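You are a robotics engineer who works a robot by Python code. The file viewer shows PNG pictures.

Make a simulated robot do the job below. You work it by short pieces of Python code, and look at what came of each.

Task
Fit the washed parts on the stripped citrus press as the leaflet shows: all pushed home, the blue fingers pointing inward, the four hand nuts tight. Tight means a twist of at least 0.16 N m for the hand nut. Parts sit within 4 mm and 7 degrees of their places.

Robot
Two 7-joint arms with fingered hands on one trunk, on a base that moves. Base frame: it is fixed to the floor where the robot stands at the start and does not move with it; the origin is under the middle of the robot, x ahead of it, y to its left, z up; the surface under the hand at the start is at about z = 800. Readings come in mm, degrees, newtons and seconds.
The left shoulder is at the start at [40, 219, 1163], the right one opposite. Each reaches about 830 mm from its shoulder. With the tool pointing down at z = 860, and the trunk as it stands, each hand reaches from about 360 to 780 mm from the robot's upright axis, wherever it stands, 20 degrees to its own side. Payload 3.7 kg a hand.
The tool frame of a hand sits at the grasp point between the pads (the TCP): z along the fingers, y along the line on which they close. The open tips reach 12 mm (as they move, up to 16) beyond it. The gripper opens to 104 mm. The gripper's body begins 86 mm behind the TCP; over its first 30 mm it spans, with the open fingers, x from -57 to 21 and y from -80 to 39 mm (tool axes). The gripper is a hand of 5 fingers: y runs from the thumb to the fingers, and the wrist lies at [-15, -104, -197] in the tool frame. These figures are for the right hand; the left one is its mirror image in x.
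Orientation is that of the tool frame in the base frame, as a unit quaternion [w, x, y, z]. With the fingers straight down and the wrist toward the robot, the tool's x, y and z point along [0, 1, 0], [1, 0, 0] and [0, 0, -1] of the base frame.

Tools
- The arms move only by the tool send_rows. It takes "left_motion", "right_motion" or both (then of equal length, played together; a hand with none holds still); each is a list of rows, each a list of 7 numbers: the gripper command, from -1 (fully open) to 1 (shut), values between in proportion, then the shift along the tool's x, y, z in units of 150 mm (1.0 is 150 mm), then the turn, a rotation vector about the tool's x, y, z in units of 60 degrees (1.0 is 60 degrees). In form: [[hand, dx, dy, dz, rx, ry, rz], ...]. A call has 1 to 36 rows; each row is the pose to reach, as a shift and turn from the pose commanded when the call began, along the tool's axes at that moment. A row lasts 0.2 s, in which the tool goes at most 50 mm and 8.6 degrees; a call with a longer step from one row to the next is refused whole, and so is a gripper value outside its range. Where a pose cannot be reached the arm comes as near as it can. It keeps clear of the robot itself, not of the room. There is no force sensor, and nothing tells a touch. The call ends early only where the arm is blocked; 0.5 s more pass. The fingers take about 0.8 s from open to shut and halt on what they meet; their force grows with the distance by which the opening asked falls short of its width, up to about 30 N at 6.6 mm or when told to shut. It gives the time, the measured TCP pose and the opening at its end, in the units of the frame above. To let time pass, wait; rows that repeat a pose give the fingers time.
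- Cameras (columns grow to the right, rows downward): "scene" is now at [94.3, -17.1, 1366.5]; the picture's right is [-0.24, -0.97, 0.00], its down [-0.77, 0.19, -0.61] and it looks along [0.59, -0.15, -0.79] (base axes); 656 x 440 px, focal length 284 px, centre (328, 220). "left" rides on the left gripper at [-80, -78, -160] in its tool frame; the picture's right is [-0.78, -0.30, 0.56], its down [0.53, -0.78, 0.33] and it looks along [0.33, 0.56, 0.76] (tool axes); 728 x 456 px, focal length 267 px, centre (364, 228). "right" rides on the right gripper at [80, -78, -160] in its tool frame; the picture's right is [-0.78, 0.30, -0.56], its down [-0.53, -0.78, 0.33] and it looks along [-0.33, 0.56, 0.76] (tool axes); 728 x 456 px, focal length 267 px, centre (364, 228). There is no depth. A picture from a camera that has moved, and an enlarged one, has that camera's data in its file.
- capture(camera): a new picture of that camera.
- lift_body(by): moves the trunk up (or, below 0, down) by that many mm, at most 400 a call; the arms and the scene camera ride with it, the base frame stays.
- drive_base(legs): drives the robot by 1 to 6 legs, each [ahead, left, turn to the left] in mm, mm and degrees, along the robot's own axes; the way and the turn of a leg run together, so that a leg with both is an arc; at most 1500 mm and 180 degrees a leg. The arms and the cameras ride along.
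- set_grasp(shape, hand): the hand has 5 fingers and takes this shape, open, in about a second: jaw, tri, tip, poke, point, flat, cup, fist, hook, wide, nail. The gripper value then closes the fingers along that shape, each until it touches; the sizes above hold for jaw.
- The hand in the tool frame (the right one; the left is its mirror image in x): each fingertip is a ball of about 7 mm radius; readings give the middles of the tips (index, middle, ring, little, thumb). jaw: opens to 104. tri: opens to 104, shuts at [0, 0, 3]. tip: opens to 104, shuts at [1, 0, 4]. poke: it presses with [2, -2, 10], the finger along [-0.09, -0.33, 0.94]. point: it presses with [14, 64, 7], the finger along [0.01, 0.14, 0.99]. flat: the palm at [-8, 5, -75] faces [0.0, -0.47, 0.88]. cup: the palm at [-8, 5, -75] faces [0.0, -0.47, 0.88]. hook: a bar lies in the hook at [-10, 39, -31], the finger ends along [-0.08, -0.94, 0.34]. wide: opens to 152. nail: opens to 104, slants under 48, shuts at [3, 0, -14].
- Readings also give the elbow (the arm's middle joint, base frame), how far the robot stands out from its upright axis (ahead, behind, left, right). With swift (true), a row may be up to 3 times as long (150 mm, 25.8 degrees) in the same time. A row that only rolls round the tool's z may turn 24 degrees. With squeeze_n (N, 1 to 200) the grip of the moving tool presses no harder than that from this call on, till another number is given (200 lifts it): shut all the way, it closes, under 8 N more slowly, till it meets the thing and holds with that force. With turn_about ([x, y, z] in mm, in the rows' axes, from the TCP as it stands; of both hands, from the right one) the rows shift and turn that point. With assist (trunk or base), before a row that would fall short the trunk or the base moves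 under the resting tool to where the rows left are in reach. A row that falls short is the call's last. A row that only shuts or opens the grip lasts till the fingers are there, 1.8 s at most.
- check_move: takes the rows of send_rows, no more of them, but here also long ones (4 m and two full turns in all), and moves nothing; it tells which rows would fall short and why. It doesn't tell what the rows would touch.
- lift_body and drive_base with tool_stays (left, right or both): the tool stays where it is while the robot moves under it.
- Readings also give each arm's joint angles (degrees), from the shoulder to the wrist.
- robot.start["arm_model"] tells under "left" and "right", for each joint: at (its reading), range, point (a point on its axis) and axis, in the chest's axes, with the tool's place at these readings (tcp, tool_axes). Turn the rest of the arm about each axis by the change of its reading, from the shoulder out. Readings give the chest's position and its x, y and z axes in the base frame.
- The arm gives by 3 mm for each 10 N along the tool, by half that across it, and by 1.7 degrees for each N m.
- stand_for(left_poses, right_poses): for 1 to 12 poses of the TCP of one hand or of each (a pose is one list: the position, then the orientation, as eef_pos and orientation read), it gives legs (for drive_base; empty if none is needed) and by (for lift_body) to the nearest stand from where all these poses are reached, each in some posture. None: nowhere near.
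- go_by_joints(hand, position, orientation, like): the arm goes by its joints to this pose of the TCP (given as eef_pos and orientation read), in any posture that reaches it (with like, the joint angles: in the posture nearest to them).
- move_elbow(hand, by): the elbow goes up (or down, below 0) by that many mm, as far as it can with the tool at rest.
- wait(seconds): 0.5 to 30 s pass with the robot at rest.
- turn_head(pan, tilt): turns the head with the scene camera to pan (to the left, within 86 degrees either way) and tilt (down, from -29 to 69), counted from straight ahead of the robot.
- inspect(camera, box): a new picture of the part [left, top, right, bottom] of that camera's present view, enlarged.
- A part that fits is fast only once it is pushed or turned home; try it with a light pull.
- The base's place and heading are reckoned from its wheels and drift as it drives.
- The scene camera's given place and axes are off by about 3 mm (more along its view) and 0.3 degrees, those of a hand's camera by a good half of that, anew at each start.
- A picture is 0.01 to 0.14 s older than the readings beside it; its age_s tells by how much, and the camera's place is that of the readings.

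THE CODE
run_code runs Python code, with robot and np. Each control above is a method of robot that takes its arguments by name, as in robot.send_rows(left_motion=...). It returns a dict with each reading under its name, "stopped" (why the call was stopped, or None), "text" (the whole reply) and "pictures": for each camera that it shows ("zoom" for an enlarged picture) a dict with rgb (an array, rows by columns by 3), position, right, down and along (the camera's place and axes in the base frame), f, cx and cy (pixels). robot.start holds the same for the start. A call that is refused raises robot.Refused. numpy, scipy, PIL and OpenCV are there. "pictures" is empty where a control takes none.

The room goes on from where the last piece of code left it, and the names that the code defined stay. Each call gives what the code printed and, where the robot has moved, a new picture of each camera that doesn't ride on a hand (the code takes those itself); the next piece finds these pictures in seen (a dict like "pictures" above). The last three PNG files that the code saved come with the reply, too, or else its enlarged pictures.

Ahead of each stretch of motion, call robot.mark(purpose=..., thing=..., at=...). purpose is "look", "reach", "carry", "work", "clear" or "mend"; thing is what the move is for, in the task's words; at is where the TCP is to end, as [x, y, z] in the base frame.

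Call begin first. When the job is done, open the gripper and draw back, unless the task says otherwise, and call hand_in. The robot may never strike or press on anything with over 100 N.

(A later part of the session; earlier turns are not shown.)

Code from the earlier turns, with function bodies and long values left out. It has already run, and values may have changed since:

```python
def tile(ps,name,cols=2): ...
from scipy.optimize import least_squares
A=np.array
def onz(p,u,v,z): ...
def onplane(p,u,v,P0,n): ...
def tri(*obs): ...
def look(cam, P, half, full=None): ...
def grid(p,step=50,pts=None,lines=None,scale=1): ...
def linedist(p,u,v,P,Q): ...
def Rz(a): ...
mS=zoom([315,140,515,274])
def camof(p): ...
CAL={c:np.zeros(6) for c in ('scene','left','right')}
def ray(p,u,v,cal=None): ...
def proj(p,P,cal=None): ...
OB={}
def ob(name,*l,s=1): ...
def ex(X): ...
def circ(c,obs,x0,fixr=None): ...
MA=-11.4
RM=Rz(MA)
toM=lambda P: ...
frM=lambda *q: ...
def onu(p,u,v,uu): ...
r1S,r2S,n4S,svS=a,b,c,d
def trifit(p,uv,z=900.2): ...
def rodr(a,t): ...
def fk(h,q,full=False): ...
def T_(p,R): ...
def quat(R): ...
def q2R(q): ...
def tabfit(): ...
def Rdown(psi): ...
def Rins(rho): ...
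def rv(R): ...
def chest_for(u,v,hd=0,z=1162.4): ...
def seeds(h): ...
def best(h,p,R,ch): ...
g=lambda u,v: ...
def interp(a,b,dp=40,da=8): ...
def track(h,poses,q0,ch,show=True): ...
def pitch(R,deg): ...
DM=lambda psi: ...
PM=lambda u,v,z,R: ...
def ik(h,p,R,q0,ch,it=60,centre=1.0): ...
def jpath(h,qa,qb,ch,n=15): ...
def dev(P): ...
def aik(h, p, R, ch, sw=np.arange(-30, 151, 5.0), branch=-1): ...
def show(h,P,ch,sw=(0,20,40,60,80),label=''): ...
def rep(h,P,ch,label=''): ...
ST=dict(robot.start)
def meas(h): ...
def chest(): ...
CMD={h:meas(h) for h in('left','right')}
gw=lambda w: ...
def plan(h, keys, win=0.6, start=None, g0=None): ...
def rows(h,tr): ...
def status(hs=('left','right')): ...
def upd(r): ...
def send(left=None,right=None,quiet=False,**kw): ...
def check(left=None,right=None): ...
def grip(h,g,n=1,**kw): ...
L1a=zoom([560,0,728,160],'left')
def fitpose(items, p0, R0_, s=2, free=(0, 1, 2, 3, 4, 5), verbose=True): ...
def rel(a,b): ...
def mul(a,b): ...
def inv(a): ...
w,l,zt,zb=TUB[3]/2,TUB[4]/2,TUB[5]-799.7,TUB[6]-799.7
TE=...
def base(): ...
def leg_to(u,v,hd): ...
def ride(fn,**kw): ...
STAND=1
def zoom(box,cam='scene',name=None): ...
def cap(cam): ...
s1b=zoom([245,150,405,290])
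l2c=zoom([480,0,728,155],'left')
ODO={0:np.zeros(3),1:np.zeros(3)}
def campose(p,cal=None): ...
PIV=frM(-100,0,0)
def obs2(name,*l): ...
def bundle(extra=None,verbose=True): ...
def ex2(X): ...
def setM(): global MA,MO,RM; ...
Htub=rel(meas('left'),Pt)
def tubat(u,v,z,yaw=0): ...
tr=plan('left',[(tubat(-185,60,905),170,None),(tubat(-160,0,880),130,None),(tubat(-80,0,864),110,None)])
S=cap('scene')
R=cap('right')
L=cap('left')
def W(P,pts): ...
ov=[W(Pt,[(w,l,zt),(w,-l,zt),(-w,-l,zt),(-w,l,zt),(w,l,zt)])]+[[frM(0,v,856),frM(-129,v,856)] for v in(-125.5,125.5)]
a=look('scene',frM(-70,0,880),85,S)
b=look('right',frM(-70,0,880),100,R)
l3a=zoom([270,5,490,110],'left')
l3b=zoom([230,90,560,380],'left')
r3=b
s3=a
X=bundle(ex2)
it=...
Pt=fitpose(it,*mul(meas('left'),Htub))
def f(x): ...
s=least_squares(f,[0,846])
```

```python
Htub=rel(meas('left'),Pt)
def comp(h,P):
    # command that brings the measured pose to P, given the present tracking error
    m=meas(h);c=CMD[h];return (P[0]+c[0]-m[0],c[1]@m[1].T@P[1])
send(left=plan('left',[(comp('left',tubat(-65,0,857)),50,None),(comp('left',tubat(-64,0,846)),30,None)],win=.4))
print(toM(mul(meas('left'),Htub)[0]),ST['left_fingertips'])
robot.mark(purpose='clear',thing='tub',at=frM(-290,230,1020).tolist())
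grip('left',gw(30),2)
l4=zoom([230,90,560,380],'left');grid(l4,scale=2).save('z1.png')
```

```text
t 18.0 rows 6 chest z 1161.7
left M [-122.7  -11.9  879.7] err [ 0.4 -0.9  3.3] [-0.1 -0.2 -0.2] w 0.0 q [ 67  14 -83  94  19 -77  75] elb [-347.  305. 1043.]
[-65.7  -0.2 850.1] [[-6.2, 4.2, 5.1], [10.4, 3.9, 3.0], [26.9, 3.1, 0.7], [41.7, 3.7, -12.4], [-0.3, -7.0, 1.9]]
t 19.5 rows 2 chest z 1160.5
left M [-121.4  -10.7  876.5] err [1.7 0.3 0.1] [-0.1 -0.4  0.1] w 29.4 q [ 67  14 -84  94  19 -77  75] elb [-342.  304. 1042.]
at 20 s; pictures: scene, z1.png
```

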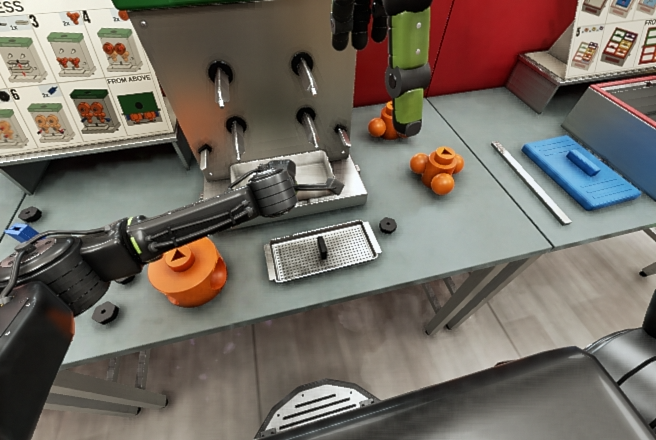

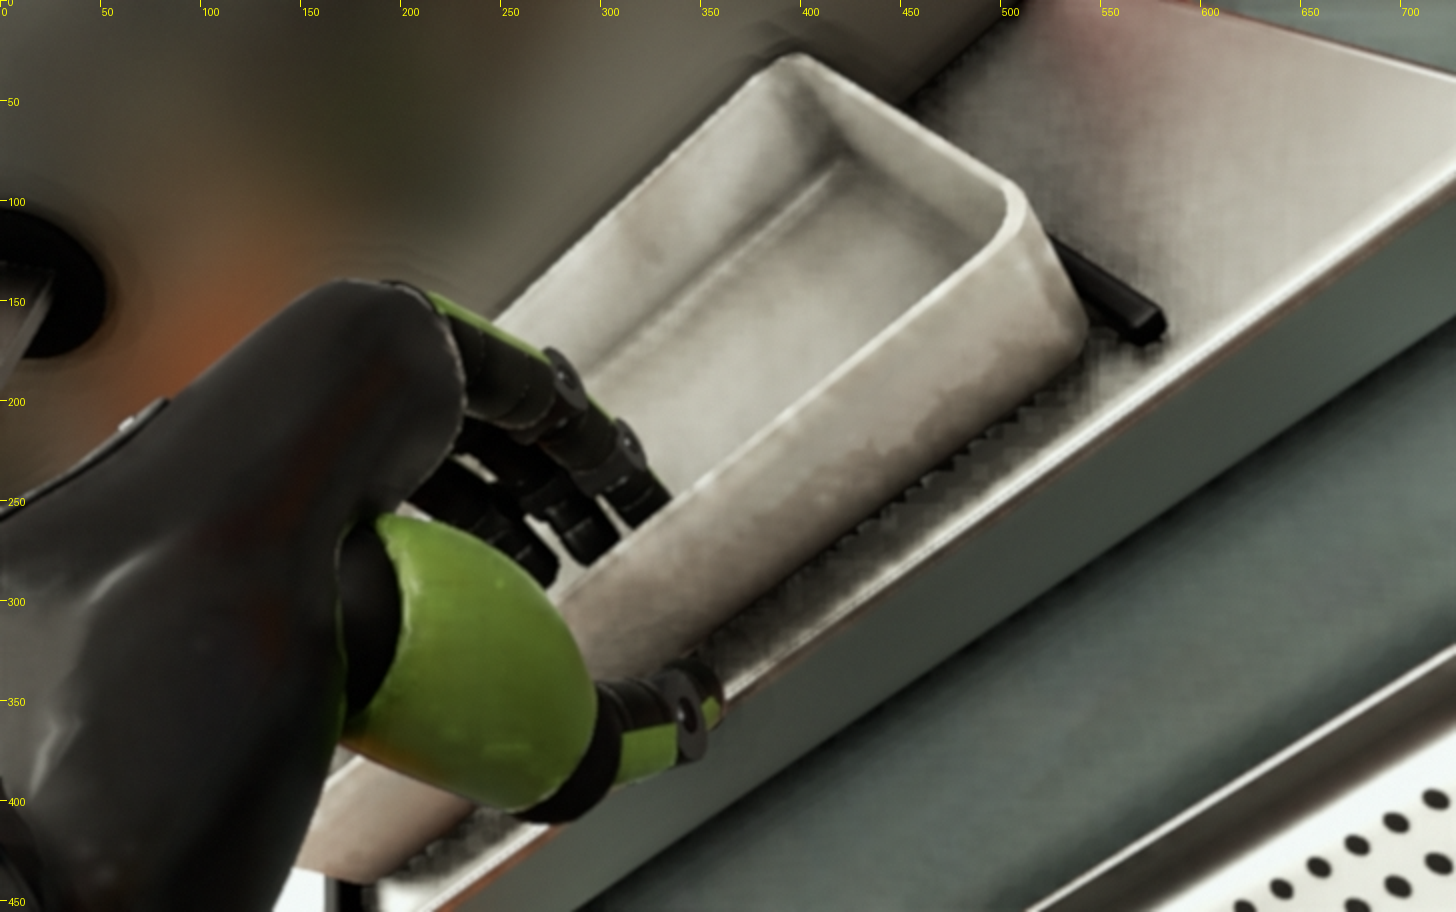

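```python
it=[('l',TE[k],p,u,v) for k,p,u,v in [('far',l4,520,298),('far',l4,760,72),('right',l4,840,75),('right',l4,1000,173),('near',l4,980,271),('near',l4,340,779),('nb',l4,1040,388),('nb',l4,440,836)]]
Pt=fitpose(it,frM(-64,0,849),RM,free=(0,1,2,5));print(toM(Pt[0]),np.degrees(rv(RM.T@Pt[1])))
a=look('scene',frM(-70,0,880),85);b=look('right',frM(-70,0,880),100)
ov=[W(Pt,[(w,l,zt),(w,-l,zt),(-w,-l,zt),(-w,l,zt),(w,l,zt)])]
tile([grid(a,lines=ov),grid(b,lines=ov)],'z1.png')
```

```text
res [-0.1  0.1  0.1 -0.1  0.4 -0.4 -0.2  0.2]
[-65.5   0.9 849.7] [ 0.   0.  -0.3]
at 20 s; pictures: z1.png
```

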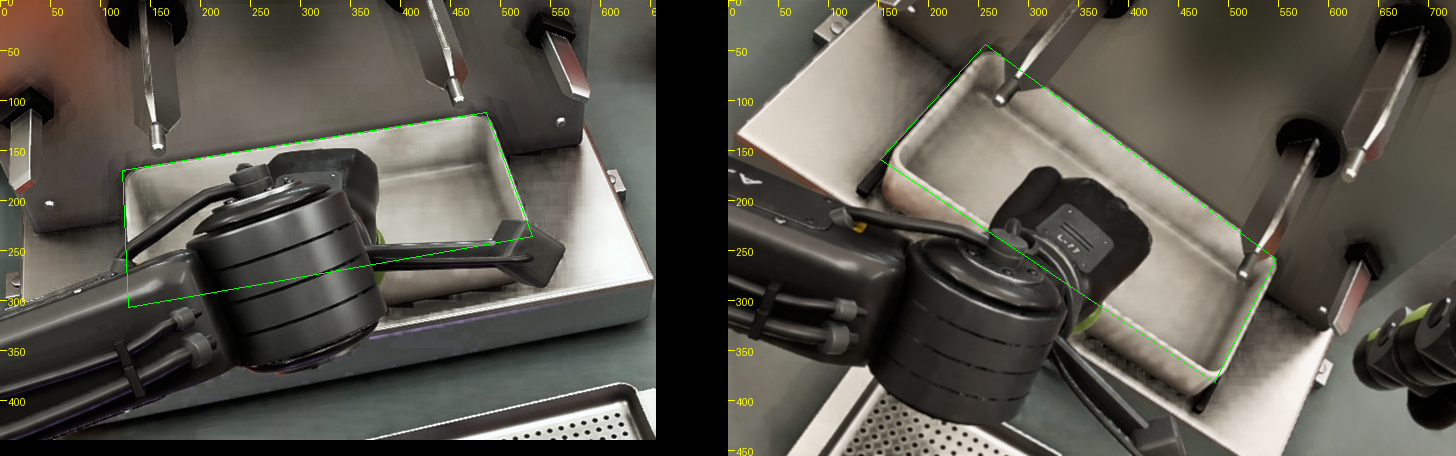

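```python
TUBP=Pt
p,R=CMD['left']
tr=plan('left',[((p+RM@A([-8,0,42]),R),110,None),((p+RM@A([-85,25,75]),R),200,None),(PM(-290,330,1000,DM(-62)),220,gw(70))])
check(left=tr);send(left=tr)
ch=chest();qa=A(ST['right_joint angles'])
SV=(np.mean([X[k] for k in('hfl','hfr','hnl','hnr')],0));e=X['hfl']-X['hfr']+X['hnl']-X['hnr'];SVA=np.degrees(np.arctan2(e[1],e[0]))-90;print(toM(SV),SVA-MA)
res=[]
for u,v,z in [(-255,-60,900),(-265,-70,930),(-250,-60,880)]:
  for psi,pt in [(92,55),(92,45),(92,60)]:
    for t,q,m,el in aik('right',*PM(u,v,z,pitch(DM(psi),pt)),ch,[40,55,70,85]) or []:
      P=jpath('right',qa,q,ch);res.append((round(dev(P)),round(P[:,0].max()),round(P[:,2].min()),(u,v,z,psi,pt,t),round(m),q.round().astype(int).tolist()))
for r in sorted(res)[:30]: print(r)
```

```text
15 rows: every row is in reach
left fingertips at the last pose, as now bent (base frame): [[329.0, 20.0, 996.0], [346.0, 25.0, 996.0], [361.0, 29.0, 1000.0], [376.0, 32.0, 1012.0], [322.0, 64.0, 997.0]]
t 23.7 rows 15 chest z 1162.6
left M [-288.8  329.5 1000.5] err [ 1.2 -0.5  0.5] [-0.2 -0.2  0.1] w 70.1 q [ 73  84 -66 116 111 -66 -33] elb [-583.  564. 1158.]
[-248.5  -56.   798.7] 1.6215482065148734
(153, -237, 931, (-265, -70, 930, 92, 60, 85), 3, [53, 62, -82, 141, 6, -42, -9])
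(154, -231, 931, (-265, -70, 930, 92, 55, 85), 4, [57, 61, -82, 140, 17, -43, -11])
(158, -224, 931, (-265, -70, 930, 92, 60, 70), 3, [29, 57, -54, 141, 17, -45, -29])
(159, -225, 901, (-255, -60, 900, 92, 60, 85), 8, [52, 58, -85, 136, -1, -41, -6])
(159, -217, 931, (-265, -70, 930, 92, 45, 85), 6, [64, 60, -81, 138, 37, -44, -17])
(159, -213, 901, (-255, -60, 900, 92, 60, 70), 8, [29, 54, -59, 136, 11, -42, -27])
(160, -220, 901, (-255, -60, 900, 92, 55, 85), 8, [55, 58, -84, 136, 10, -41, -9])
(160, -217, 931, (-265, -70, 930, 92, 55, 70), 4, [33, 56, -54, 140, 26, -48, -30])
(160, -206, 881, (-250, -60, 880, 92, 60, 70), 11, [27, 53, -60, 133, 8, -39, -27])
(161, -205, 901, (-255, -60, 900, 92, 55, 70), 8, [32, 54, -59, 136, 20, -45, -29])
(162, -218, 881, (-250, -60, 880, 92, 60, 85), 11, [49, 57, -86, 133, -5, -38, -4])
(163, -213, 881, (-250, -60, 880, 92, 55, 85), 12, [52, 57, -85, 132, 7, -39, -8])
(165, -198, 881, (-250, -60, 880, 92, 55, 70), 12, [30, 53, -60, 132, 18, -42, -30])
(166, -193, 880, (-250, -60, 880, 92, 60, 55), 11, [12, 45, -41, 133, 20, -42, -48])
(168, -205, 901, (-255, -60, 900, 92, 45, 85), 11, [61, 57, -83, 133, 31, -42, -16])
(169, -200, 900, (-255, -60, 900, 92, 60, 55), 8, [13, 45, -40, 136, 21, -46, -47])
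(170, -200, 931, (-265, -70, 930, 92, 45, 70), 6, [40, 55, -54, 138, 43, -53, -32])
(171, -198, 881, (-250, -60, 880, 92, 45, 85), 14, [58, 56, -84, 130, 28, -40, -16])
(173, -212, 930, (-265, -70, 930, 92, 60, 55), 3, [13, 47, -36, 141, 26, -51, -48])
(173, -192, 900, (-255, -60, 900, 92, 55, 55), 8, [17, 45, -40, 136, 28, -51, -47])
(173, -184, 880, (-250, -60, 880, 92, 55, 55), 12, [15, 44, -41, 132, 27, -47, -48])
(177, -204, 930, (-265, -70, 930, 92, 55, 55), 4, [17, 47, -36, 140, 32, -55, -47])
(179, -189, 901, (-255, -60, 900, 92, 45, 70), 11, [39, 53, -58, 133, 38, -50, -32])
(182, -180, 880, (-250, -60, 880, 92, 60, 40), 11, [2, 34, -28, 133, 28, -48, -66])
(183, -181, 881, (-250, -60, 880, 92, 45, 70), 14, [37, 52, -59, 130, 36, -47, -33])
(186, -189, 900, (-255, -60, 900, 92, 60, 40), 8, [3, 34, -27, 136, 28, -52, -64])
(187, -188, 930, (-265, -70, 930, 92, 45, 55), 6, [25, 46, -36, 138, 45, -64, -44])
(187, -172, 880, (-250, -60, 880, 92, 55, 40), 12, [5, 33, -28, 132, 32, -54, -64])
(190, -175, 900, (-255, -60, 900, 92, 45, 55), 11, [24, 44, -40, 133, 41, -59, -45])
(191, -181, 900, (-255, -60, 900, 92, 55, 40), 8, [7, 34, -27, 136, 32, -58, -62])
at 24 s; pictures: scene
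```

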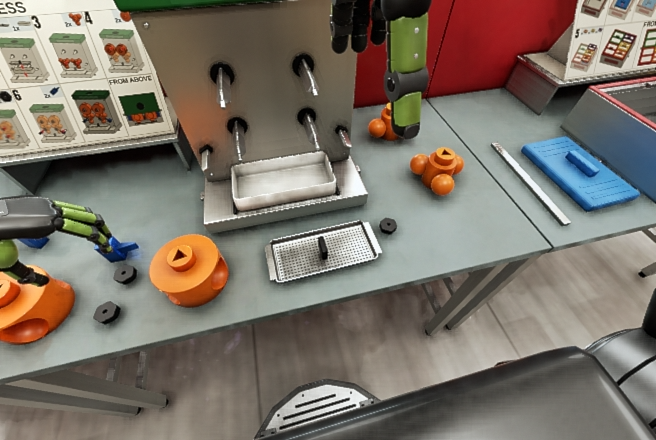

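```python
Rs=pitch(DM(90+SVA-MA),55)
P=PM(-258,-60,900,Rs);q=aik('right',*P,ch,[80])[0][1];print(q)
pts=A([[6,66,10],[-28,66,8],[0,-66,10],[80,-78,-160],[-50,40,-70]])
um=-999
for t in np.linspace(0,1,30):
    p,R=fk('right',qa+(q-qa)*t);um=max(um,toM(ch[0]+(p+pts@R.T)@ch[1].T)[:,0].max())
print('max u',um)
robot.mark(purpose='reach',thing='sieve',at=(SV+[0,0,26]).tolist())
r=ride(robot.go_by_joints,hand='right',position=P[0].tolist(),orientation=quat(P[1]),like=q.tolist())
print(r['text'][:300])
R=cap('right');grid(R,scale=2).save('z1.png')
```

```text
[ 46.2  57.2 -75.3 136.1  12.8 -42.2 -15.1]
max u -187.5171849825456
None t 28.4 base [-674.9   28.5    0. ] -0.2661022783210676 chest z 1160.8
left M [-288.6  329.2 1000.5] err [0. 0. 0.] [0. 0. 0.] w 70.1 q [ 74  84 -65 116 111 -66 -33] elb [-582.  563. 1156.]
right M [-257.4  -59.5  901.9] err [0. 0. 0.] [0. 0. 0.] w 103.5 q [ 46  57 -75 137  13 -43 -15] elb [-500. -445. 1039.]
time: 28.4
left_eef_pos: [329.1, 41.5, 1000.5]
left_orientation: [0.002, 0.989, 0.149, 0.001]
left_width: 70.1
left_shape: jaw
left_fingertips: [[-6.4, 41.8, 3.6], [11.3, 42.4, 4.3], [27.6, 41.7, 0.1], [42.4, 40.6, -12.1], [1.0, -42.8, 2.9]]
left_joint angles: [73.5, 84.1, -65.3, 116.1, 111.2, -66.0
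at 28 s; pictures: scene, z1.png
```

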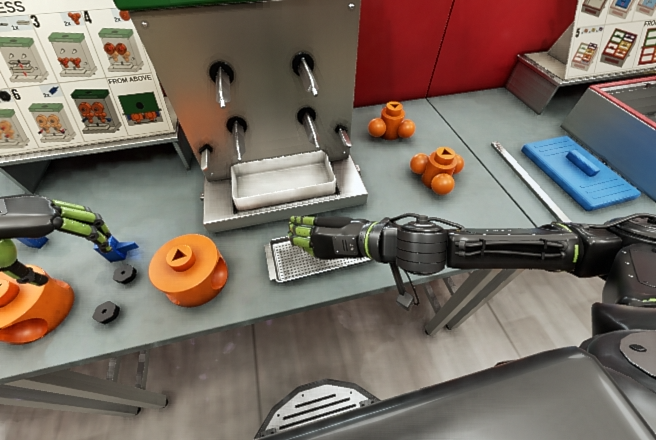

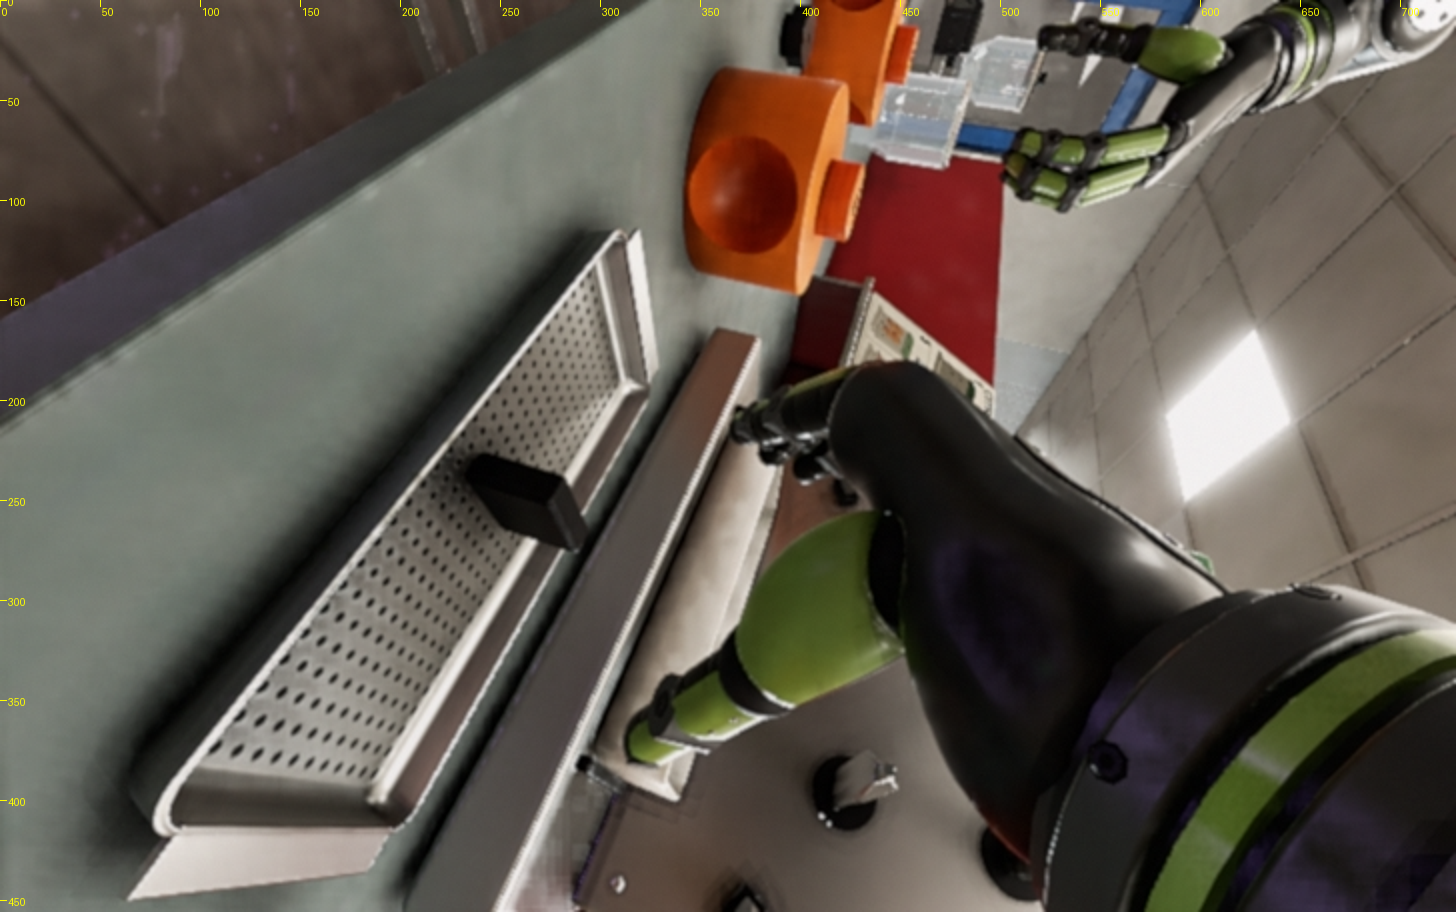

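```python
r4a=zoom([200,105,400,290],'right');r4b=zoom([40,340,230,456],'right');r4c=zoom([345,350,470,456],'right');r4d=zoom([330,0,480,150],'right')
tile([grid(r4a),grid(r4b),grid(r4c),grid(r4d)],'z1.png')
a=zoom([360,90,480,200]);grid(a,scale=2).save('z2.png');s4=a
Ls=cap('left');grid(Ls,scale=2).save('z3.png')
```

```text
at 28 s; pictures: z1.png, z2.png, z3.png
```

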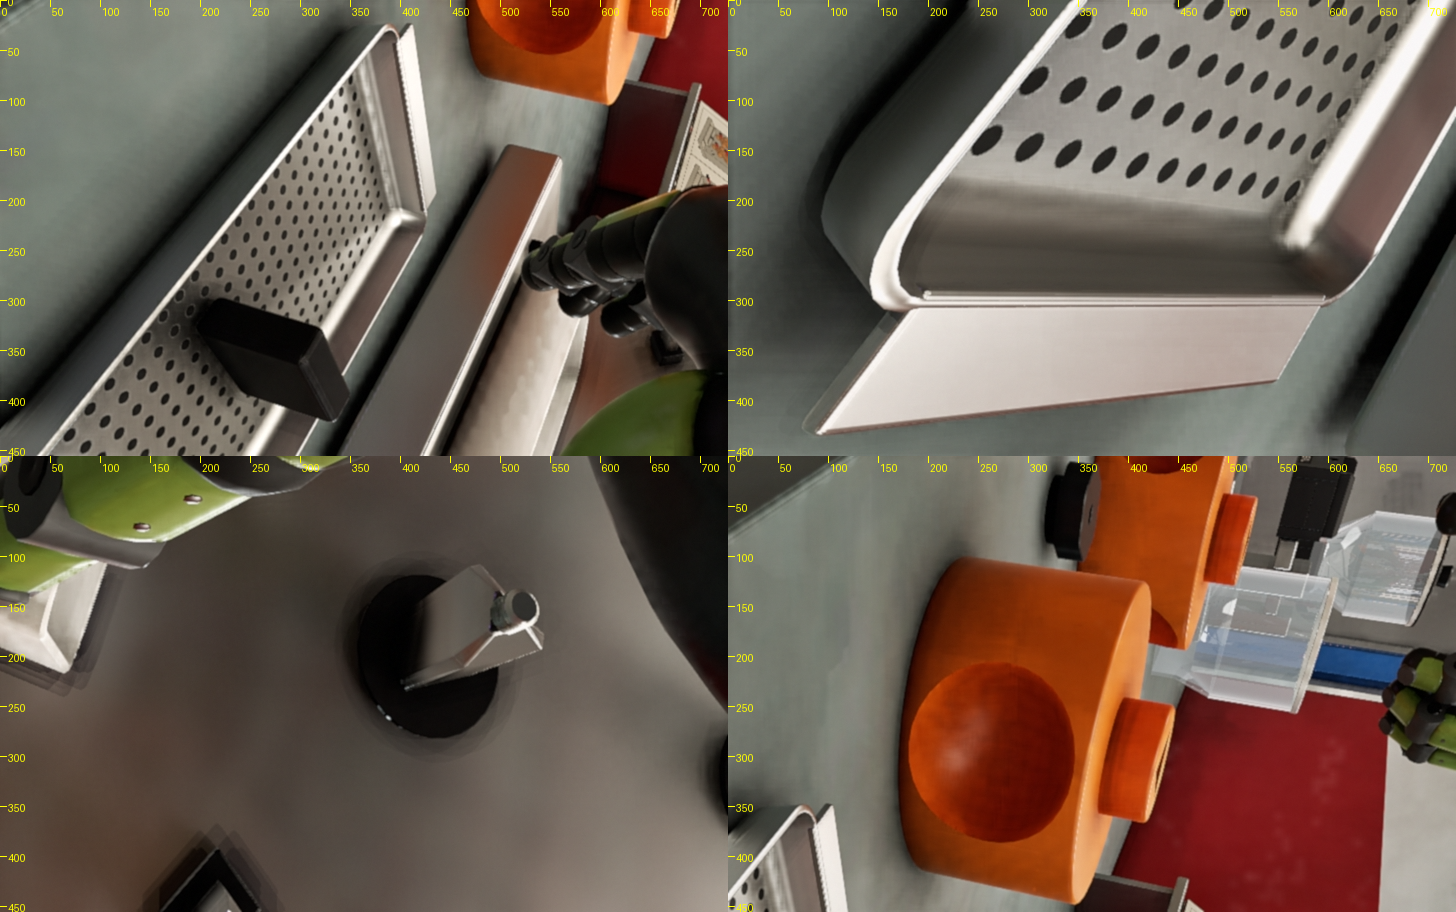

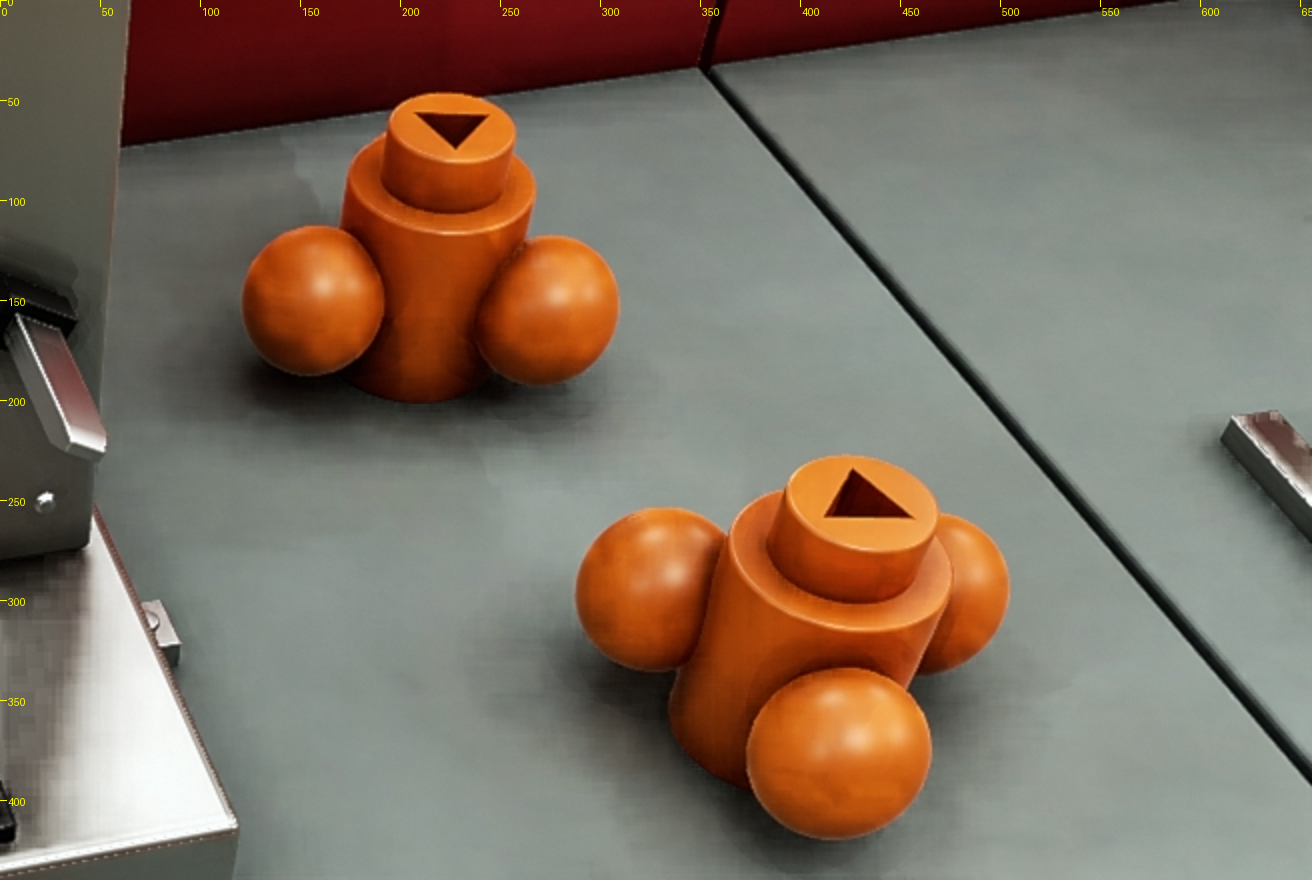

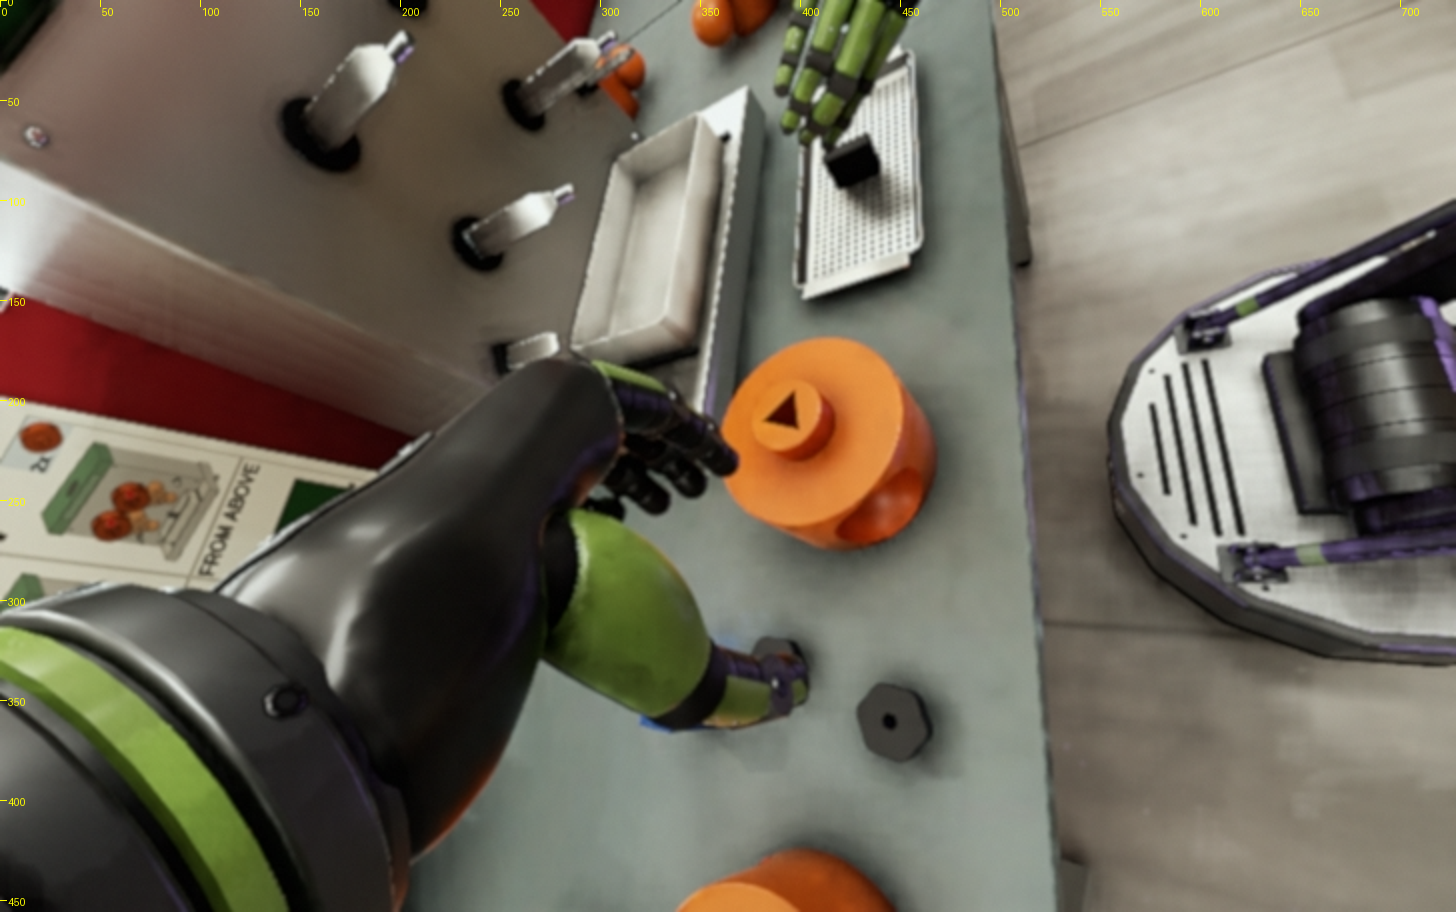

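```python
l5a=zoom([130,5,230,90],'left');l5b=zoom([215,80,305,140],'left');l5c=zoom([360,180,440,235],'left');l5d=zoom([410,335,480,385],'left')
tile([grid(l5a),grid(l5b),grid(l5c),grid(l5d)],'z1.png')
```

```text
at 28 s; pictures: z1.png
```

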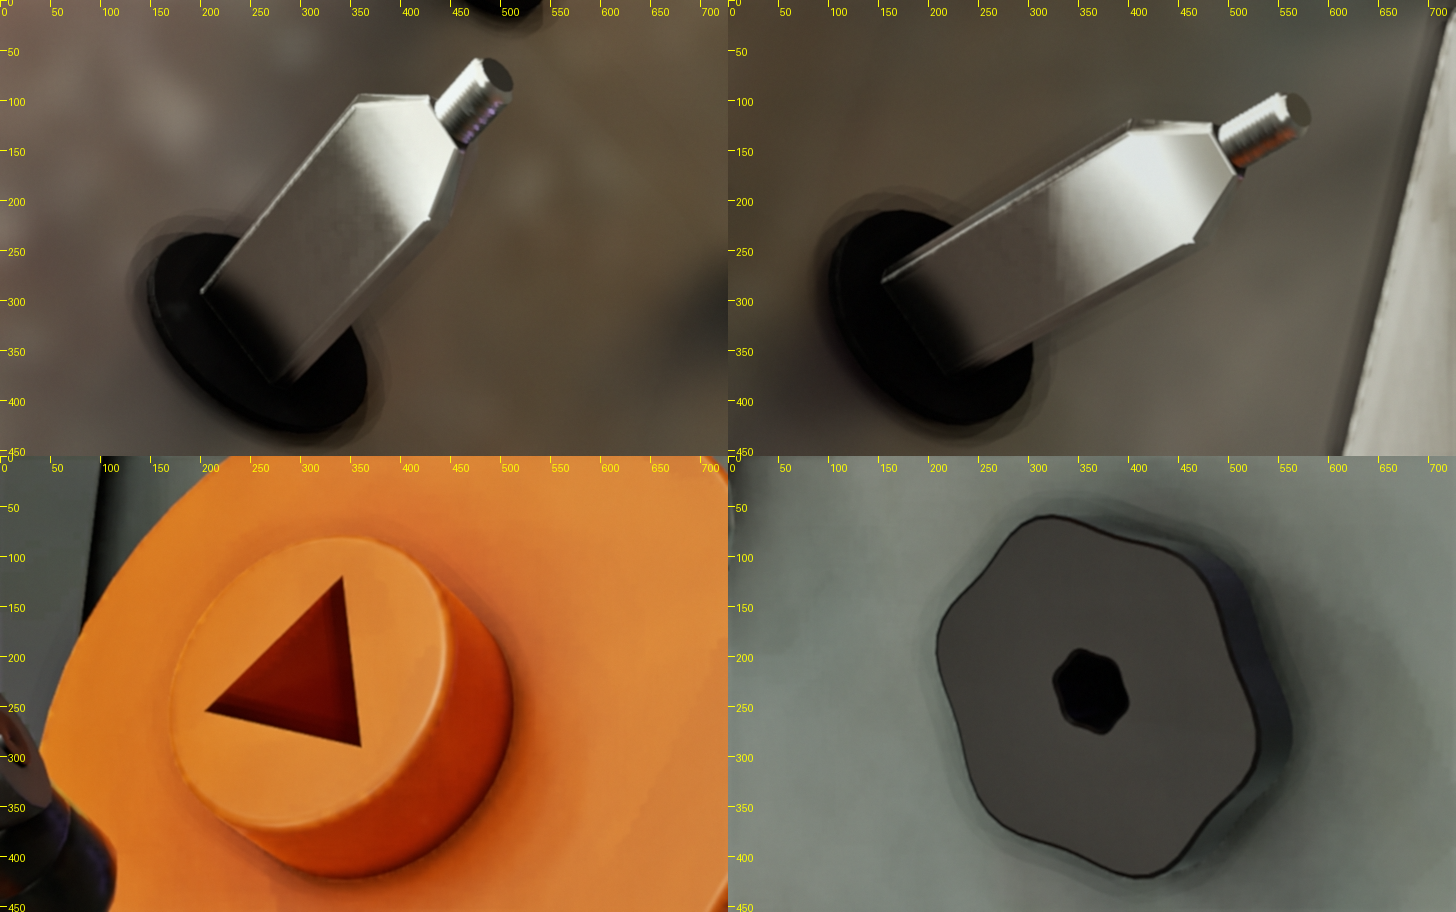

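```python
def o1(name,*l): obs2(name,*[(p,u,v,1) for p,u,v in l])
o1('tUL',(l5a,498,74));o1('tLL',(l5b,570,109));o1('rUL',(l5a,202,287));o1('rLL',(l5b,155,276));o1('kLL',(l5b,404,124));o1('kLLl',(l5b,466,246))
o1('d2a',(l5c,204,255));o1('d2b',(l5c,343,119));o1('d2c',(l5c,362,291));o1('n1',(l5d,363,236))
o1('svLn',(r4a,411,24));o1('svLf',(r4a,436,193));o1('baseFL',(r4a,561,157));o1('svRn',(r4b,92,432));o1('svRf',(r4b,550,379));o1('hnr',(r4b,259,141));o1('hfr',(r4b,564,191))
o1('tLR',(r4c,518,150));o1('rLR',(r4c,405,229))
for n,a,b in[('r1a',(414,113),(310,132)),('r1b',(490,114),(380,143)),('r1c',(456,149),(354,169))]: obs2(n,(s4,*a),(r1S,*b,1))
for n,a,b in[('r2a',(853,468),(425,93)),('r2b',(915,519),(494,148)),('r2c',(823,517),(404,136))]: obs2(n,(s4,*a),(r2S,*b,1))
def ex3(X):
    return ex2(X)+[(X[k][2]-X['d1a'][2])/.5 for k in('r1a','r1b','r1c','r2a','r2b','r2c')]
X=bundle(ex3);setM()
for n in('tLL','tLR','tUL','rLR','rLL','kLR','railR','baseFL','baseFR','hfl','hfr','hnr','svRn','svLn','n4','n1','d1a','d2a','b1nlb','r1a','r2a'): print(n,toM(X[n]),tri(*OB[n])[1])
SV=(np.mean([X[k] for k in('hfl','hfr','hnl','hnr')],0));e=X['hfl']-X['hfr']+X['hnl']-X['hnr'];SVA=np.degrees(np.arctan2(e[1],e[0]))-90;print(toM(SV),SVA-MA)
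print('tab top',[ (onplane(r4a,u,v,SV+Rz(SVA)@A([0,-6,0]),Rz(SVA)[:,1])-SV)@Rz(SVA) for u,v in[(303,354),(335,421),(196,327)]])
```

```text
{'scene': [0.03, 0.03, 2.93, -0.05, -0.12, 0.07], 'left': [2.16, 0.98, 6.83, -0.06, -0.25, -0.16], 'right': [-2.67, -0.92, 4.79, 0.27, 0.03, -0.14]} {0: [-0.22, 1.33, 0.03], 1: [0.0, 0.0, 0.0]} rms 2.2338431209865806
M [ 552.7 -339.     0. ] -11.220701208710835
tLL [-123.    78.1  994.5] [0.5, 0.7, 0.4, 0.2, 0.4, 0.5, 0.5]
tLR [-123.   -78.1  994.6] [0.6, 1.0, 0.5, 0.3, 0.8, 0.2, 0.9]
tUL [-123.    78.2 1106.2] [0.1, 0.2, 0.2, 0.4]
rLR [  -7.2  -78.5 1007.5] [1.7, 2.2, 2.7, 7.7, 7.3]
rLL [  -7.2   78.  1007.6] [0.2, 0.6, 0.5, 0.7, 0.9]
kLR [ -91.2  -78.4 1007.3] [0.2, 0.2, 0.2]
railR [-128.4 -125.5  853.1] [0.9, 0.1, 1.0, 1.3, 1.4]
baseFL [-136.6  197.   844.1] [0.5, 1.2, 1.7, 2.4]
baseFR [-136.3 -197.5  843.8] [0.5, 0.8, 0.7, 0.7, 0.1, 0.4]
hfl [-209.1   46.1  797.1] [0.3, 0.5, 0.4, 0.3, 0.7]
hfr [-203.  -156.3  797.3] [0.4, 0.5, 0.4, 0.2, 0.9, 0.5]
hnr [-285.3 -158.4  797.6] [1.1, 0.7, 1.5, 1.4]
svRn [-288.8 -184.   812. ] [0.4, 0.7, 0.3, 0.2, 0.3]
svLn [-296.6   69.2  812.7] [0.8, 0.8, 0.2, 0.5, 1.0, 1.7]
n4 [-220.5 -225.3  816.6] [0.1, 0.6, 0.5, 0.6]
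n1 [-286.9  391.4  816.5] [0.1, 0.0, 0.2, 0.2]
d1a [-240.8  551.9  894.3] [0.1, 0.1, 0.2]
d2a [-229.8  227.2  894.3] [0.4, 0.5, 0.5]
b1nlb [-157.3  417.4  794.9] [0.3, 0.1, 0.2]
r1a [ 154.1 -360.9  894.3] [0.2, 0.2]
r2a [ -78.4 -420.7  894.2] [0.2, 0.2]
[-247.3  -56.2  797.3] 1.7804255887051
tab top [array([-30.5,  -6. ,  40.3]), array([14. , -6. , 39.3]), array([-25.6,  -6. ,   3.2])]
at 28 s; pictures: none, as the robot has not moved
```

```python
OB['rLR'].pop()
for c in CAL: CAL[c]=np.zeros(6)
X=bundle(ex3);setM()
for n in('tLL','tLR','tUL','rLR','rLL','kLR','railR','baseFL','baseFR','hfl','hfr','hnr','svRn','svLn','n4','n1','d1a','d2a','b1nlb','r1a','r2a'): print(n,toM(X[n]),tri(*OB[n])[1])
SV=(np.mean([X[k] for k in('hfl','hfr','hnl','hnr')],0));e=X['hfl']-X['hfr']+X['hnl']-X['hnr'];SVA=np.degrees(np.arctan2(e[1],e[0]))-90;print(toM(SV),SVA-MA)
print('tab top',[ (onplane(r4a,u,v,SV+Rz(SVA)@A([0,-6,0]),Rz(SVA)[:,1])-SV)@Rz(SVA) for u,v in[(303,354),(335,421),(196,327)]])
```

```text
{'scene': [-0.25, 0.4, 2.98, -0.03, -0.1, 0.11], 'left': [2.21, 1.16, 6.8, -0.02, -0.26, -0.14], 'right': [-3.16, -0.76, 4.85, 0.26, 0.06, -0.09]} {0: [-0.01, 1.13, 0.04], 1: [0.0, 0.0, 0.0]} rms 1.1084246372187876
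M [ 552.3 -339.1    0. ] -11.289856615814827
tLL [-123.    78.   994.6] [0.5, 0.7, 0.4, 0.2, 0.3, 0.4, 0.6]
tLR [-123.   -78.1  994.6] [0.6, 0.9, 0.4, 0.2, 0.5, 0.3, 0.6]
tUL [-123.    78.1 1106.2] [0.1, 0.2, 0.2, 0.5]
rLR [  -7.5  -78.2 1007.7] [0.1, 0.3, 0.5, 0.2]
rLL [  -7.5   78.  1007.7] [0.2, 0.6, 0.5, 0.7, 1.0]
kLR [ -91.1  -78.4 1007.3] [0.2, 0.2, 0.1]
railR [-128.3 -125.3  853.3] [0.9, 0.1, 1.0, 1.3, 1.4]
baseFL [-136.4  197.   844.1] [0.5, 1.2, 1.6, 2.2]
baseFR [-136.  -197.5  843.8] [0.5, 0.7, 0.7, 0.7, 0.2, 0.4]
hfl [-208.8   46.   797. ] [0.4, 0.5, 0.4, 0.3, 0.8]
hfr [-202.6 -156.5  797. ] [0.4, 0.5, 0.5, 0.2, 0.9, 0.4]
hnr [-285.  -158.5  797.4] [1.1, 0.5, 1.5, 1.5]
svRn [-288.3 -184.3  811.7] [0.5, 0.7, 0.2, 0.1, 0.4]
svLn [-296.2   69.1  812.3] [0.7, 0.7, 0.2, 0.4, 1.0, 1.5]
n4 [-220.2 -225.3  816.5] [0.1, 0.6, 0.4, 0.6]
n1 [-286.9  391.2  816.4] [0.1, 0.0, 0.1, 0.1]
d1a [-240.8  551.6  894.2] [0.1, 0.1, 0.1]
d2a [-229.7  227.   894.2] [0.4, 0.5, 0.5]
b1nlb [-157.3  417.3  794.8] [0.3, 0.1, 0.2]
r1a [ 154.5 -360.8  894.2] [0.2, 0.2]
r2a [ -78.  -420.6  894.2] [0.2, 0.2]
[-247.   -56.3  797.1] 1.7999283303491467
tab top [array([-29.6,  -6. ,  39.8]), array([15. , -6. , 38.8]), array([-24.8,  -6. ,   2.6])]
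at 28 s; pictures: none, as the robot has not moved
```

```python
PV={}
def vkey(p):
    if '_k' not in p: p['_k']=(camof(p),p.get('st',0),*np.round(A(p['position']),1).tolist())
    return p['_k']
def campose(p,cal=None):
    cal=cal or CAL;c=cal[camof(p)]
    if '_R' not in p:
        R=np.stack([p['right'],p['down'],p['along']],1).astype(float);u,_,vt=np.linalg.svd(R);p['_R']=u@vt;p['cam']=camof(p)
    c=c+cal.get('pv',PV).get(vkey(p),0)
    R=p['_R'];o=A(p['position'],float)+R@c[:3]
    a=np.radians(c[3:]);n=np.linalg.norm(a)
    if n>1e-12: R=R@rodr(a/n,n)
    d=cal.get('odo',ODO)[p.get('st',0)]
    if d.any():
        Q=Rz(d[2]);o=Q@(o-PIV)+PIV+[d[0],d[1],0];R=Q@R
    return o,R
def bundle(extra=None,sp=0.4,sa=0.07,verbose=True):
    names=[n for n in OB if len(OB[n])>1]
    X0=A([tri(*OB[n])[0] for n in names]);cams=['scene','left','right'];sts=sorted(ODO);fr=[k for k in sts if k!=STAND]
    sig={'scene':A([2.5,2.5,5,.25,.25,.25]),'left':A([1.5,1.5,3,.2,.2,.2]),'right':A([1.5,1.5,3,.2,.2,.2])}
    vs={}
    for i,n in enumerate(names):
        for p,u,v in OB[n]:
            e=vs.setdefault(vkey(p),[p,[],[]]);e[1].append(i);e[2].append(((u-p['cx'])/p['f'],(v-p['cy'])/p['f']))
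    keys=list(vs);n1=18+3*len(fr);n0=n1+6*len(keys);sv=np.tile([sp]*3+[sa]*3,len(keys))
    def un(x):
        cal={c:x[6*i:6*i+6] for i,c in enumerate(cams)};cal['odo']={k:x[18+3*i:21+3*i] for i,k in enumerate(fr)};cal['odo'][STAND]=np.zeros(3)
        cal['pv']=dict(zip(keys,x[n1:n0].reshape(-1,6)));return cal,x[n0:].reshape(-1,3)
    def f(x):
        cal,XX=un(x);r=[cal[c]/sig[c] for c in cams]+[(cal['odo'][a]-cal['odo'][b])/[8,8,.6] for a,b in zip(sts[:-1],sts[1:])]+[x[n1:n0]/sv]
        for p,ii,uv in vs.values():
            o,R=campose(p,cal);d=(XX[ii]-o)@R
            e=((d[:,:2]/d[:,2:3]-uv)/np.hypot(0.0008,0.25/d[:,2:3])).ravel()
            r.append(e/(1+(e/2)**2)**.25)
        if extra: r.append(A(extra(dict(zip(names,XX)))))
        return np.concatenate(r)
    x=np.concatenate([CAL[c] for c in cams]+[ODO[k] for k in fr]+[PV.get(k,np.zeros(6)) for k in keys]+[X0.ravel()])
    for it_ in range(8):
        r0=f(x);J=np.empty((len(r0),len(x)))
        for j in range(len(x)):
            y=x.copy();y[j]+=1e-4;J[:,j]=(f(y)-r0)/1e-4
        H=J.T@J+1e-6*np.eye(len(x));dx=-np.linalg.solve(H,J.T@r0);x=x+dx
        if np.abs(dx[:n0]).max()<0.02: break
    cal,XX=un(x);sd=np.sqrt(np.diag(np.linalg.inv(H)))
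    for c in cams: CAL[c]=cal[c].copy()
    for k in sts: ODO[k]=cal['odo'][k].copy()
    PV.clear();PV.update({k:v.copy() for k,v in cal['pv'].items()})
    print({c:np.round(CAL[c],2).tolist() for c in cams},{k:np.round(v,2).tolist() for k,v in ODO.items()},'rms %.2f'%np.sqrt(np.mean(f(x)**2)),'sd',sd[:18].round(1)[[0,1,2,6,7,8,12,13,14]])
    if verbose:
        for k in keys: print(k,len(vs[k][1]),np.round(PV[k],2).tolist())
    return dict(zip(names,XX))
X=bundle(ex3);setM()
def lst(*ns):
    for n in ns: print(n,toM(X[n]),tri(*OB[n])[1])
lst('tLL','tLR','tUL','rLR','rLL','kLR','railR','baseFL','baseFR','hfl','hfr','hnr','svRn','svLn','n4','n1','d1a','d2a','b1nlb','r1a','r2a')
```

```text
{'scene': [0.22, 0.39, 0.37, -0.03, -0.01, 0.1], 'left': [1.59, 0.44, 3.91, -0.02, -0.11, -0.09], 'right': [-0.65, -1.24, 3.14, 0.06, -0.12, -0.1]} {0: [-0.39, 1.59, 0.07], 1: [0.0, 0.0, 0.0]} rms 0.58 sd [0.9 0.9 1.3 0.5 0.7 1.1 0.9 0.6 1.1]
('scene', 0, 94.3, -17.1, 1366.5) 58 [-0.11, 0.12, -0.03, 0.01, -0.02, 0.01]
('left', 0, 396.3, 201.8, 1384.7) 23 [-0.01, 0.09, 0.26, -0.01, -0.06, 0.06]
('right', 0, 201.8, -14.8, 1435.2) 35 [0.28, -0.14, -0.29, 0.05, 0.05, -0.04]
('left', 0, 456.9, 11.9, 1009.6) 5 [0.17, -0.14, -0.08, 0.01, 0.01, -0.04]
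('left', 1, 229.6, 93.3, 1158.3) 10 [0.28, -0.53, 0.13, 0.09, 0.07, -0.02]
('right', 1, 86.9, -232.4, 1435.8) 30 [0.23, -0.09, -0.25, 0.05, 0.04, 0.0]
('right', 1, 86.1, -233.4, 1437.2) 1 [-0.09, -0.02, -0.06, 0.01, -0.04, -0.0]
('right', 1, 95.4, -391.8, 927.9) 8 [-0.47, 0.16, 0.66, -0.1, -0.07, 0.03]
('scene', 1, -18.9, -212.9, 1366.6) 35 [0.05, -0.12, 0.02, -0.0, -0.0, 0.01]
('left', 1, 197.1, -169.8, 1083.3) 19 [-0.28, 0.21, 0.44, -0.03, -0.05, 0.0]
('scene', 1, -17.5, -213.8, 1365.0) 3 [0.06, 0.02, 0.03, -0.01, 0.02, -0.0]
('left', 1, 282.8, -362.4, 1028.2) 11 [-0.05, 0.4, -0.68, -0.07, 0.0, -0.01]
('scene', 1, -18.5, -211.7, 1365.6) 6 [0.01, -0.01, -0.01, 0.0, 0.0, -0.01]
M [ 550.7 -339.6    0. ] -11.173422254234339
tLL [-123.    78.1  996.5] [0.4, 0.4, 0.2, 0.2, 0.5, 0.2, 0.2]
tLR [-123.   -78.1  996.5] [0.6, 0.8, 0.3, 0.2, 0.1, 0.2, 0.1]
tUL [-123.    78.1 1108.3] [0.3, 0.2, 0.2, 0.2]
rLR [  -7.9  -78.3 1009.6] [0.3, 0.2, 0.6, 0.2]
rLL [  -7.8   77.9 1009.6] [0.3, 0.4, 0.2, 0.4, 0.3]
kLR [ -91.8  -78.2 1009.6] [0.3, 0.2, 0.2]
railR [-128.  -125.8  854.2] [0.7, 0.3, 0.7, 1.1, 1.4]
baseFL [-135.9  197.4  844.9] [0.5, 0.7, 0.1, 0.5]
baseFR [-136.4 -198.3  844.7] [0.8, 0.6, 0.4, 0.6, 0.4, 0.1]
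hfl [-209.2   46.5  798.8] [0.3, 0.2, 0.1, 0.2, 0.3]
hfr [-203.5 -156.3  798.8] [0.0, 0.2, 0.1, 0.1, 0.2, 0.1]
hnr [-285.8 -158.2  799.1] [1.0, 0.4, 1.5, 1.5]
svRn [-289.2 -183.7  813.9] [0.3, 0.3, 0.2, 0.1, 0.1]
svLn [-296.3   69.6  814.1] [0.3, 0.1, 0.1, 0.2, 0.5, 0.4]
n4 [-221.3 -224.9  818.9] [0.1, 0.4, 0.4, 0.3]
n1 [-287.   391.7  818.8] [0.1, 0.1, 0.0, 0.2]
d1a [-240.3  552.2  896.2] [0.1, 0.2, 0.1]
d2a [-229.9  227.3  896.2] [0.1, 0.2, 0.2]
b1nlb [-157.3  417.4  797.1] [0.3, 0.1, 0.2]
r1a [ 154.  -362.   896.1] [0.2, 0.2]
r2a [ -78.9 -421.4  896.1] [0.1, 0.1]
at 28 s; pictures: none, as the robot has not moved
```

```python
OB['hnr'].pop()
SV=(np.mean([X[k] for k in('hfl','hfr','hnl','hnr')],0));e=X['hfl']-X['hfr']+X['hnl']-X['hnr'];SVA=np.degrees(np.arctan2(e[1],e[0]))-90
SV0=(SV,Rz(SVA));print(toM(SV),SVA-MA)
SVM={k:(X[k]-SV)@Rz(SVA) for k in('hfl','hfr','hnl','hnr','svLf','svLn','svRf','svRn')};print(SVM)
Rs=Rz(SVA-MA)@pitch(DM(90),55)
pg=SV+Rz(SVA)@A([-3,0,24.5])
tr=plan('right',[((pg+[0,0,32],Rs),120,gw(50)),((pg,Rs),70,gw(36))],win=.4)
check(right=tr);send(right=tr);print(ST['right_fingertips'])
a=look('left',pg,60);b=look('right',pg,120);tile([grid(a),grid(b)],'z1.png')
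```

```text
[-247.6  -55.9  798.9] 1.6300432834206475
{'hfl': array([ 41.3, 101.3,  -0.1]), 'hfr': array([  41.2, -101.6,   -0.2]), 'hnl': array([-41.3, 101.5,   0. ]), 'hnr': array([ -41.2, -101.2,    0.2]), 'svLf': array([ 44.2, 126.7,  15.4]), 'svLn': array([-45.2, 126.8,  15.1]), 'svRf': array([  44. , -126.6,   15.3]), 'svRn': array([ -45.3, -126.5,   15. ])}
7 rows: every row is in reach
right fingertips at the last pose, as now bent (base frame): [[302.0, -289.0, 815.0], [312.0, -290.0, 828.0], [319.0, -291.0, 844.0], [312.0, -292.0, 868.0], [285.0, -405.0, 820.0]]
t 30.3 rows 7 chest z 1160.8
right M [-251.7  -57.8  822.2] err [-1.1 -1.8 -1.2] [-0.   0.3 -0.2] w 32.2 q [ 35  54 -75 125   0 -31 -13] elb [-518. -431.  998.]
[[5.5, 20.1, 3.5], [-11.0, 21.9, 3.5], [-26.8, 25.9, -0.7], [-42.5, 28.4, -11.8], [0.6, -17.3, 0.7]]
at 30 s; pictures: scene, z1.png
```

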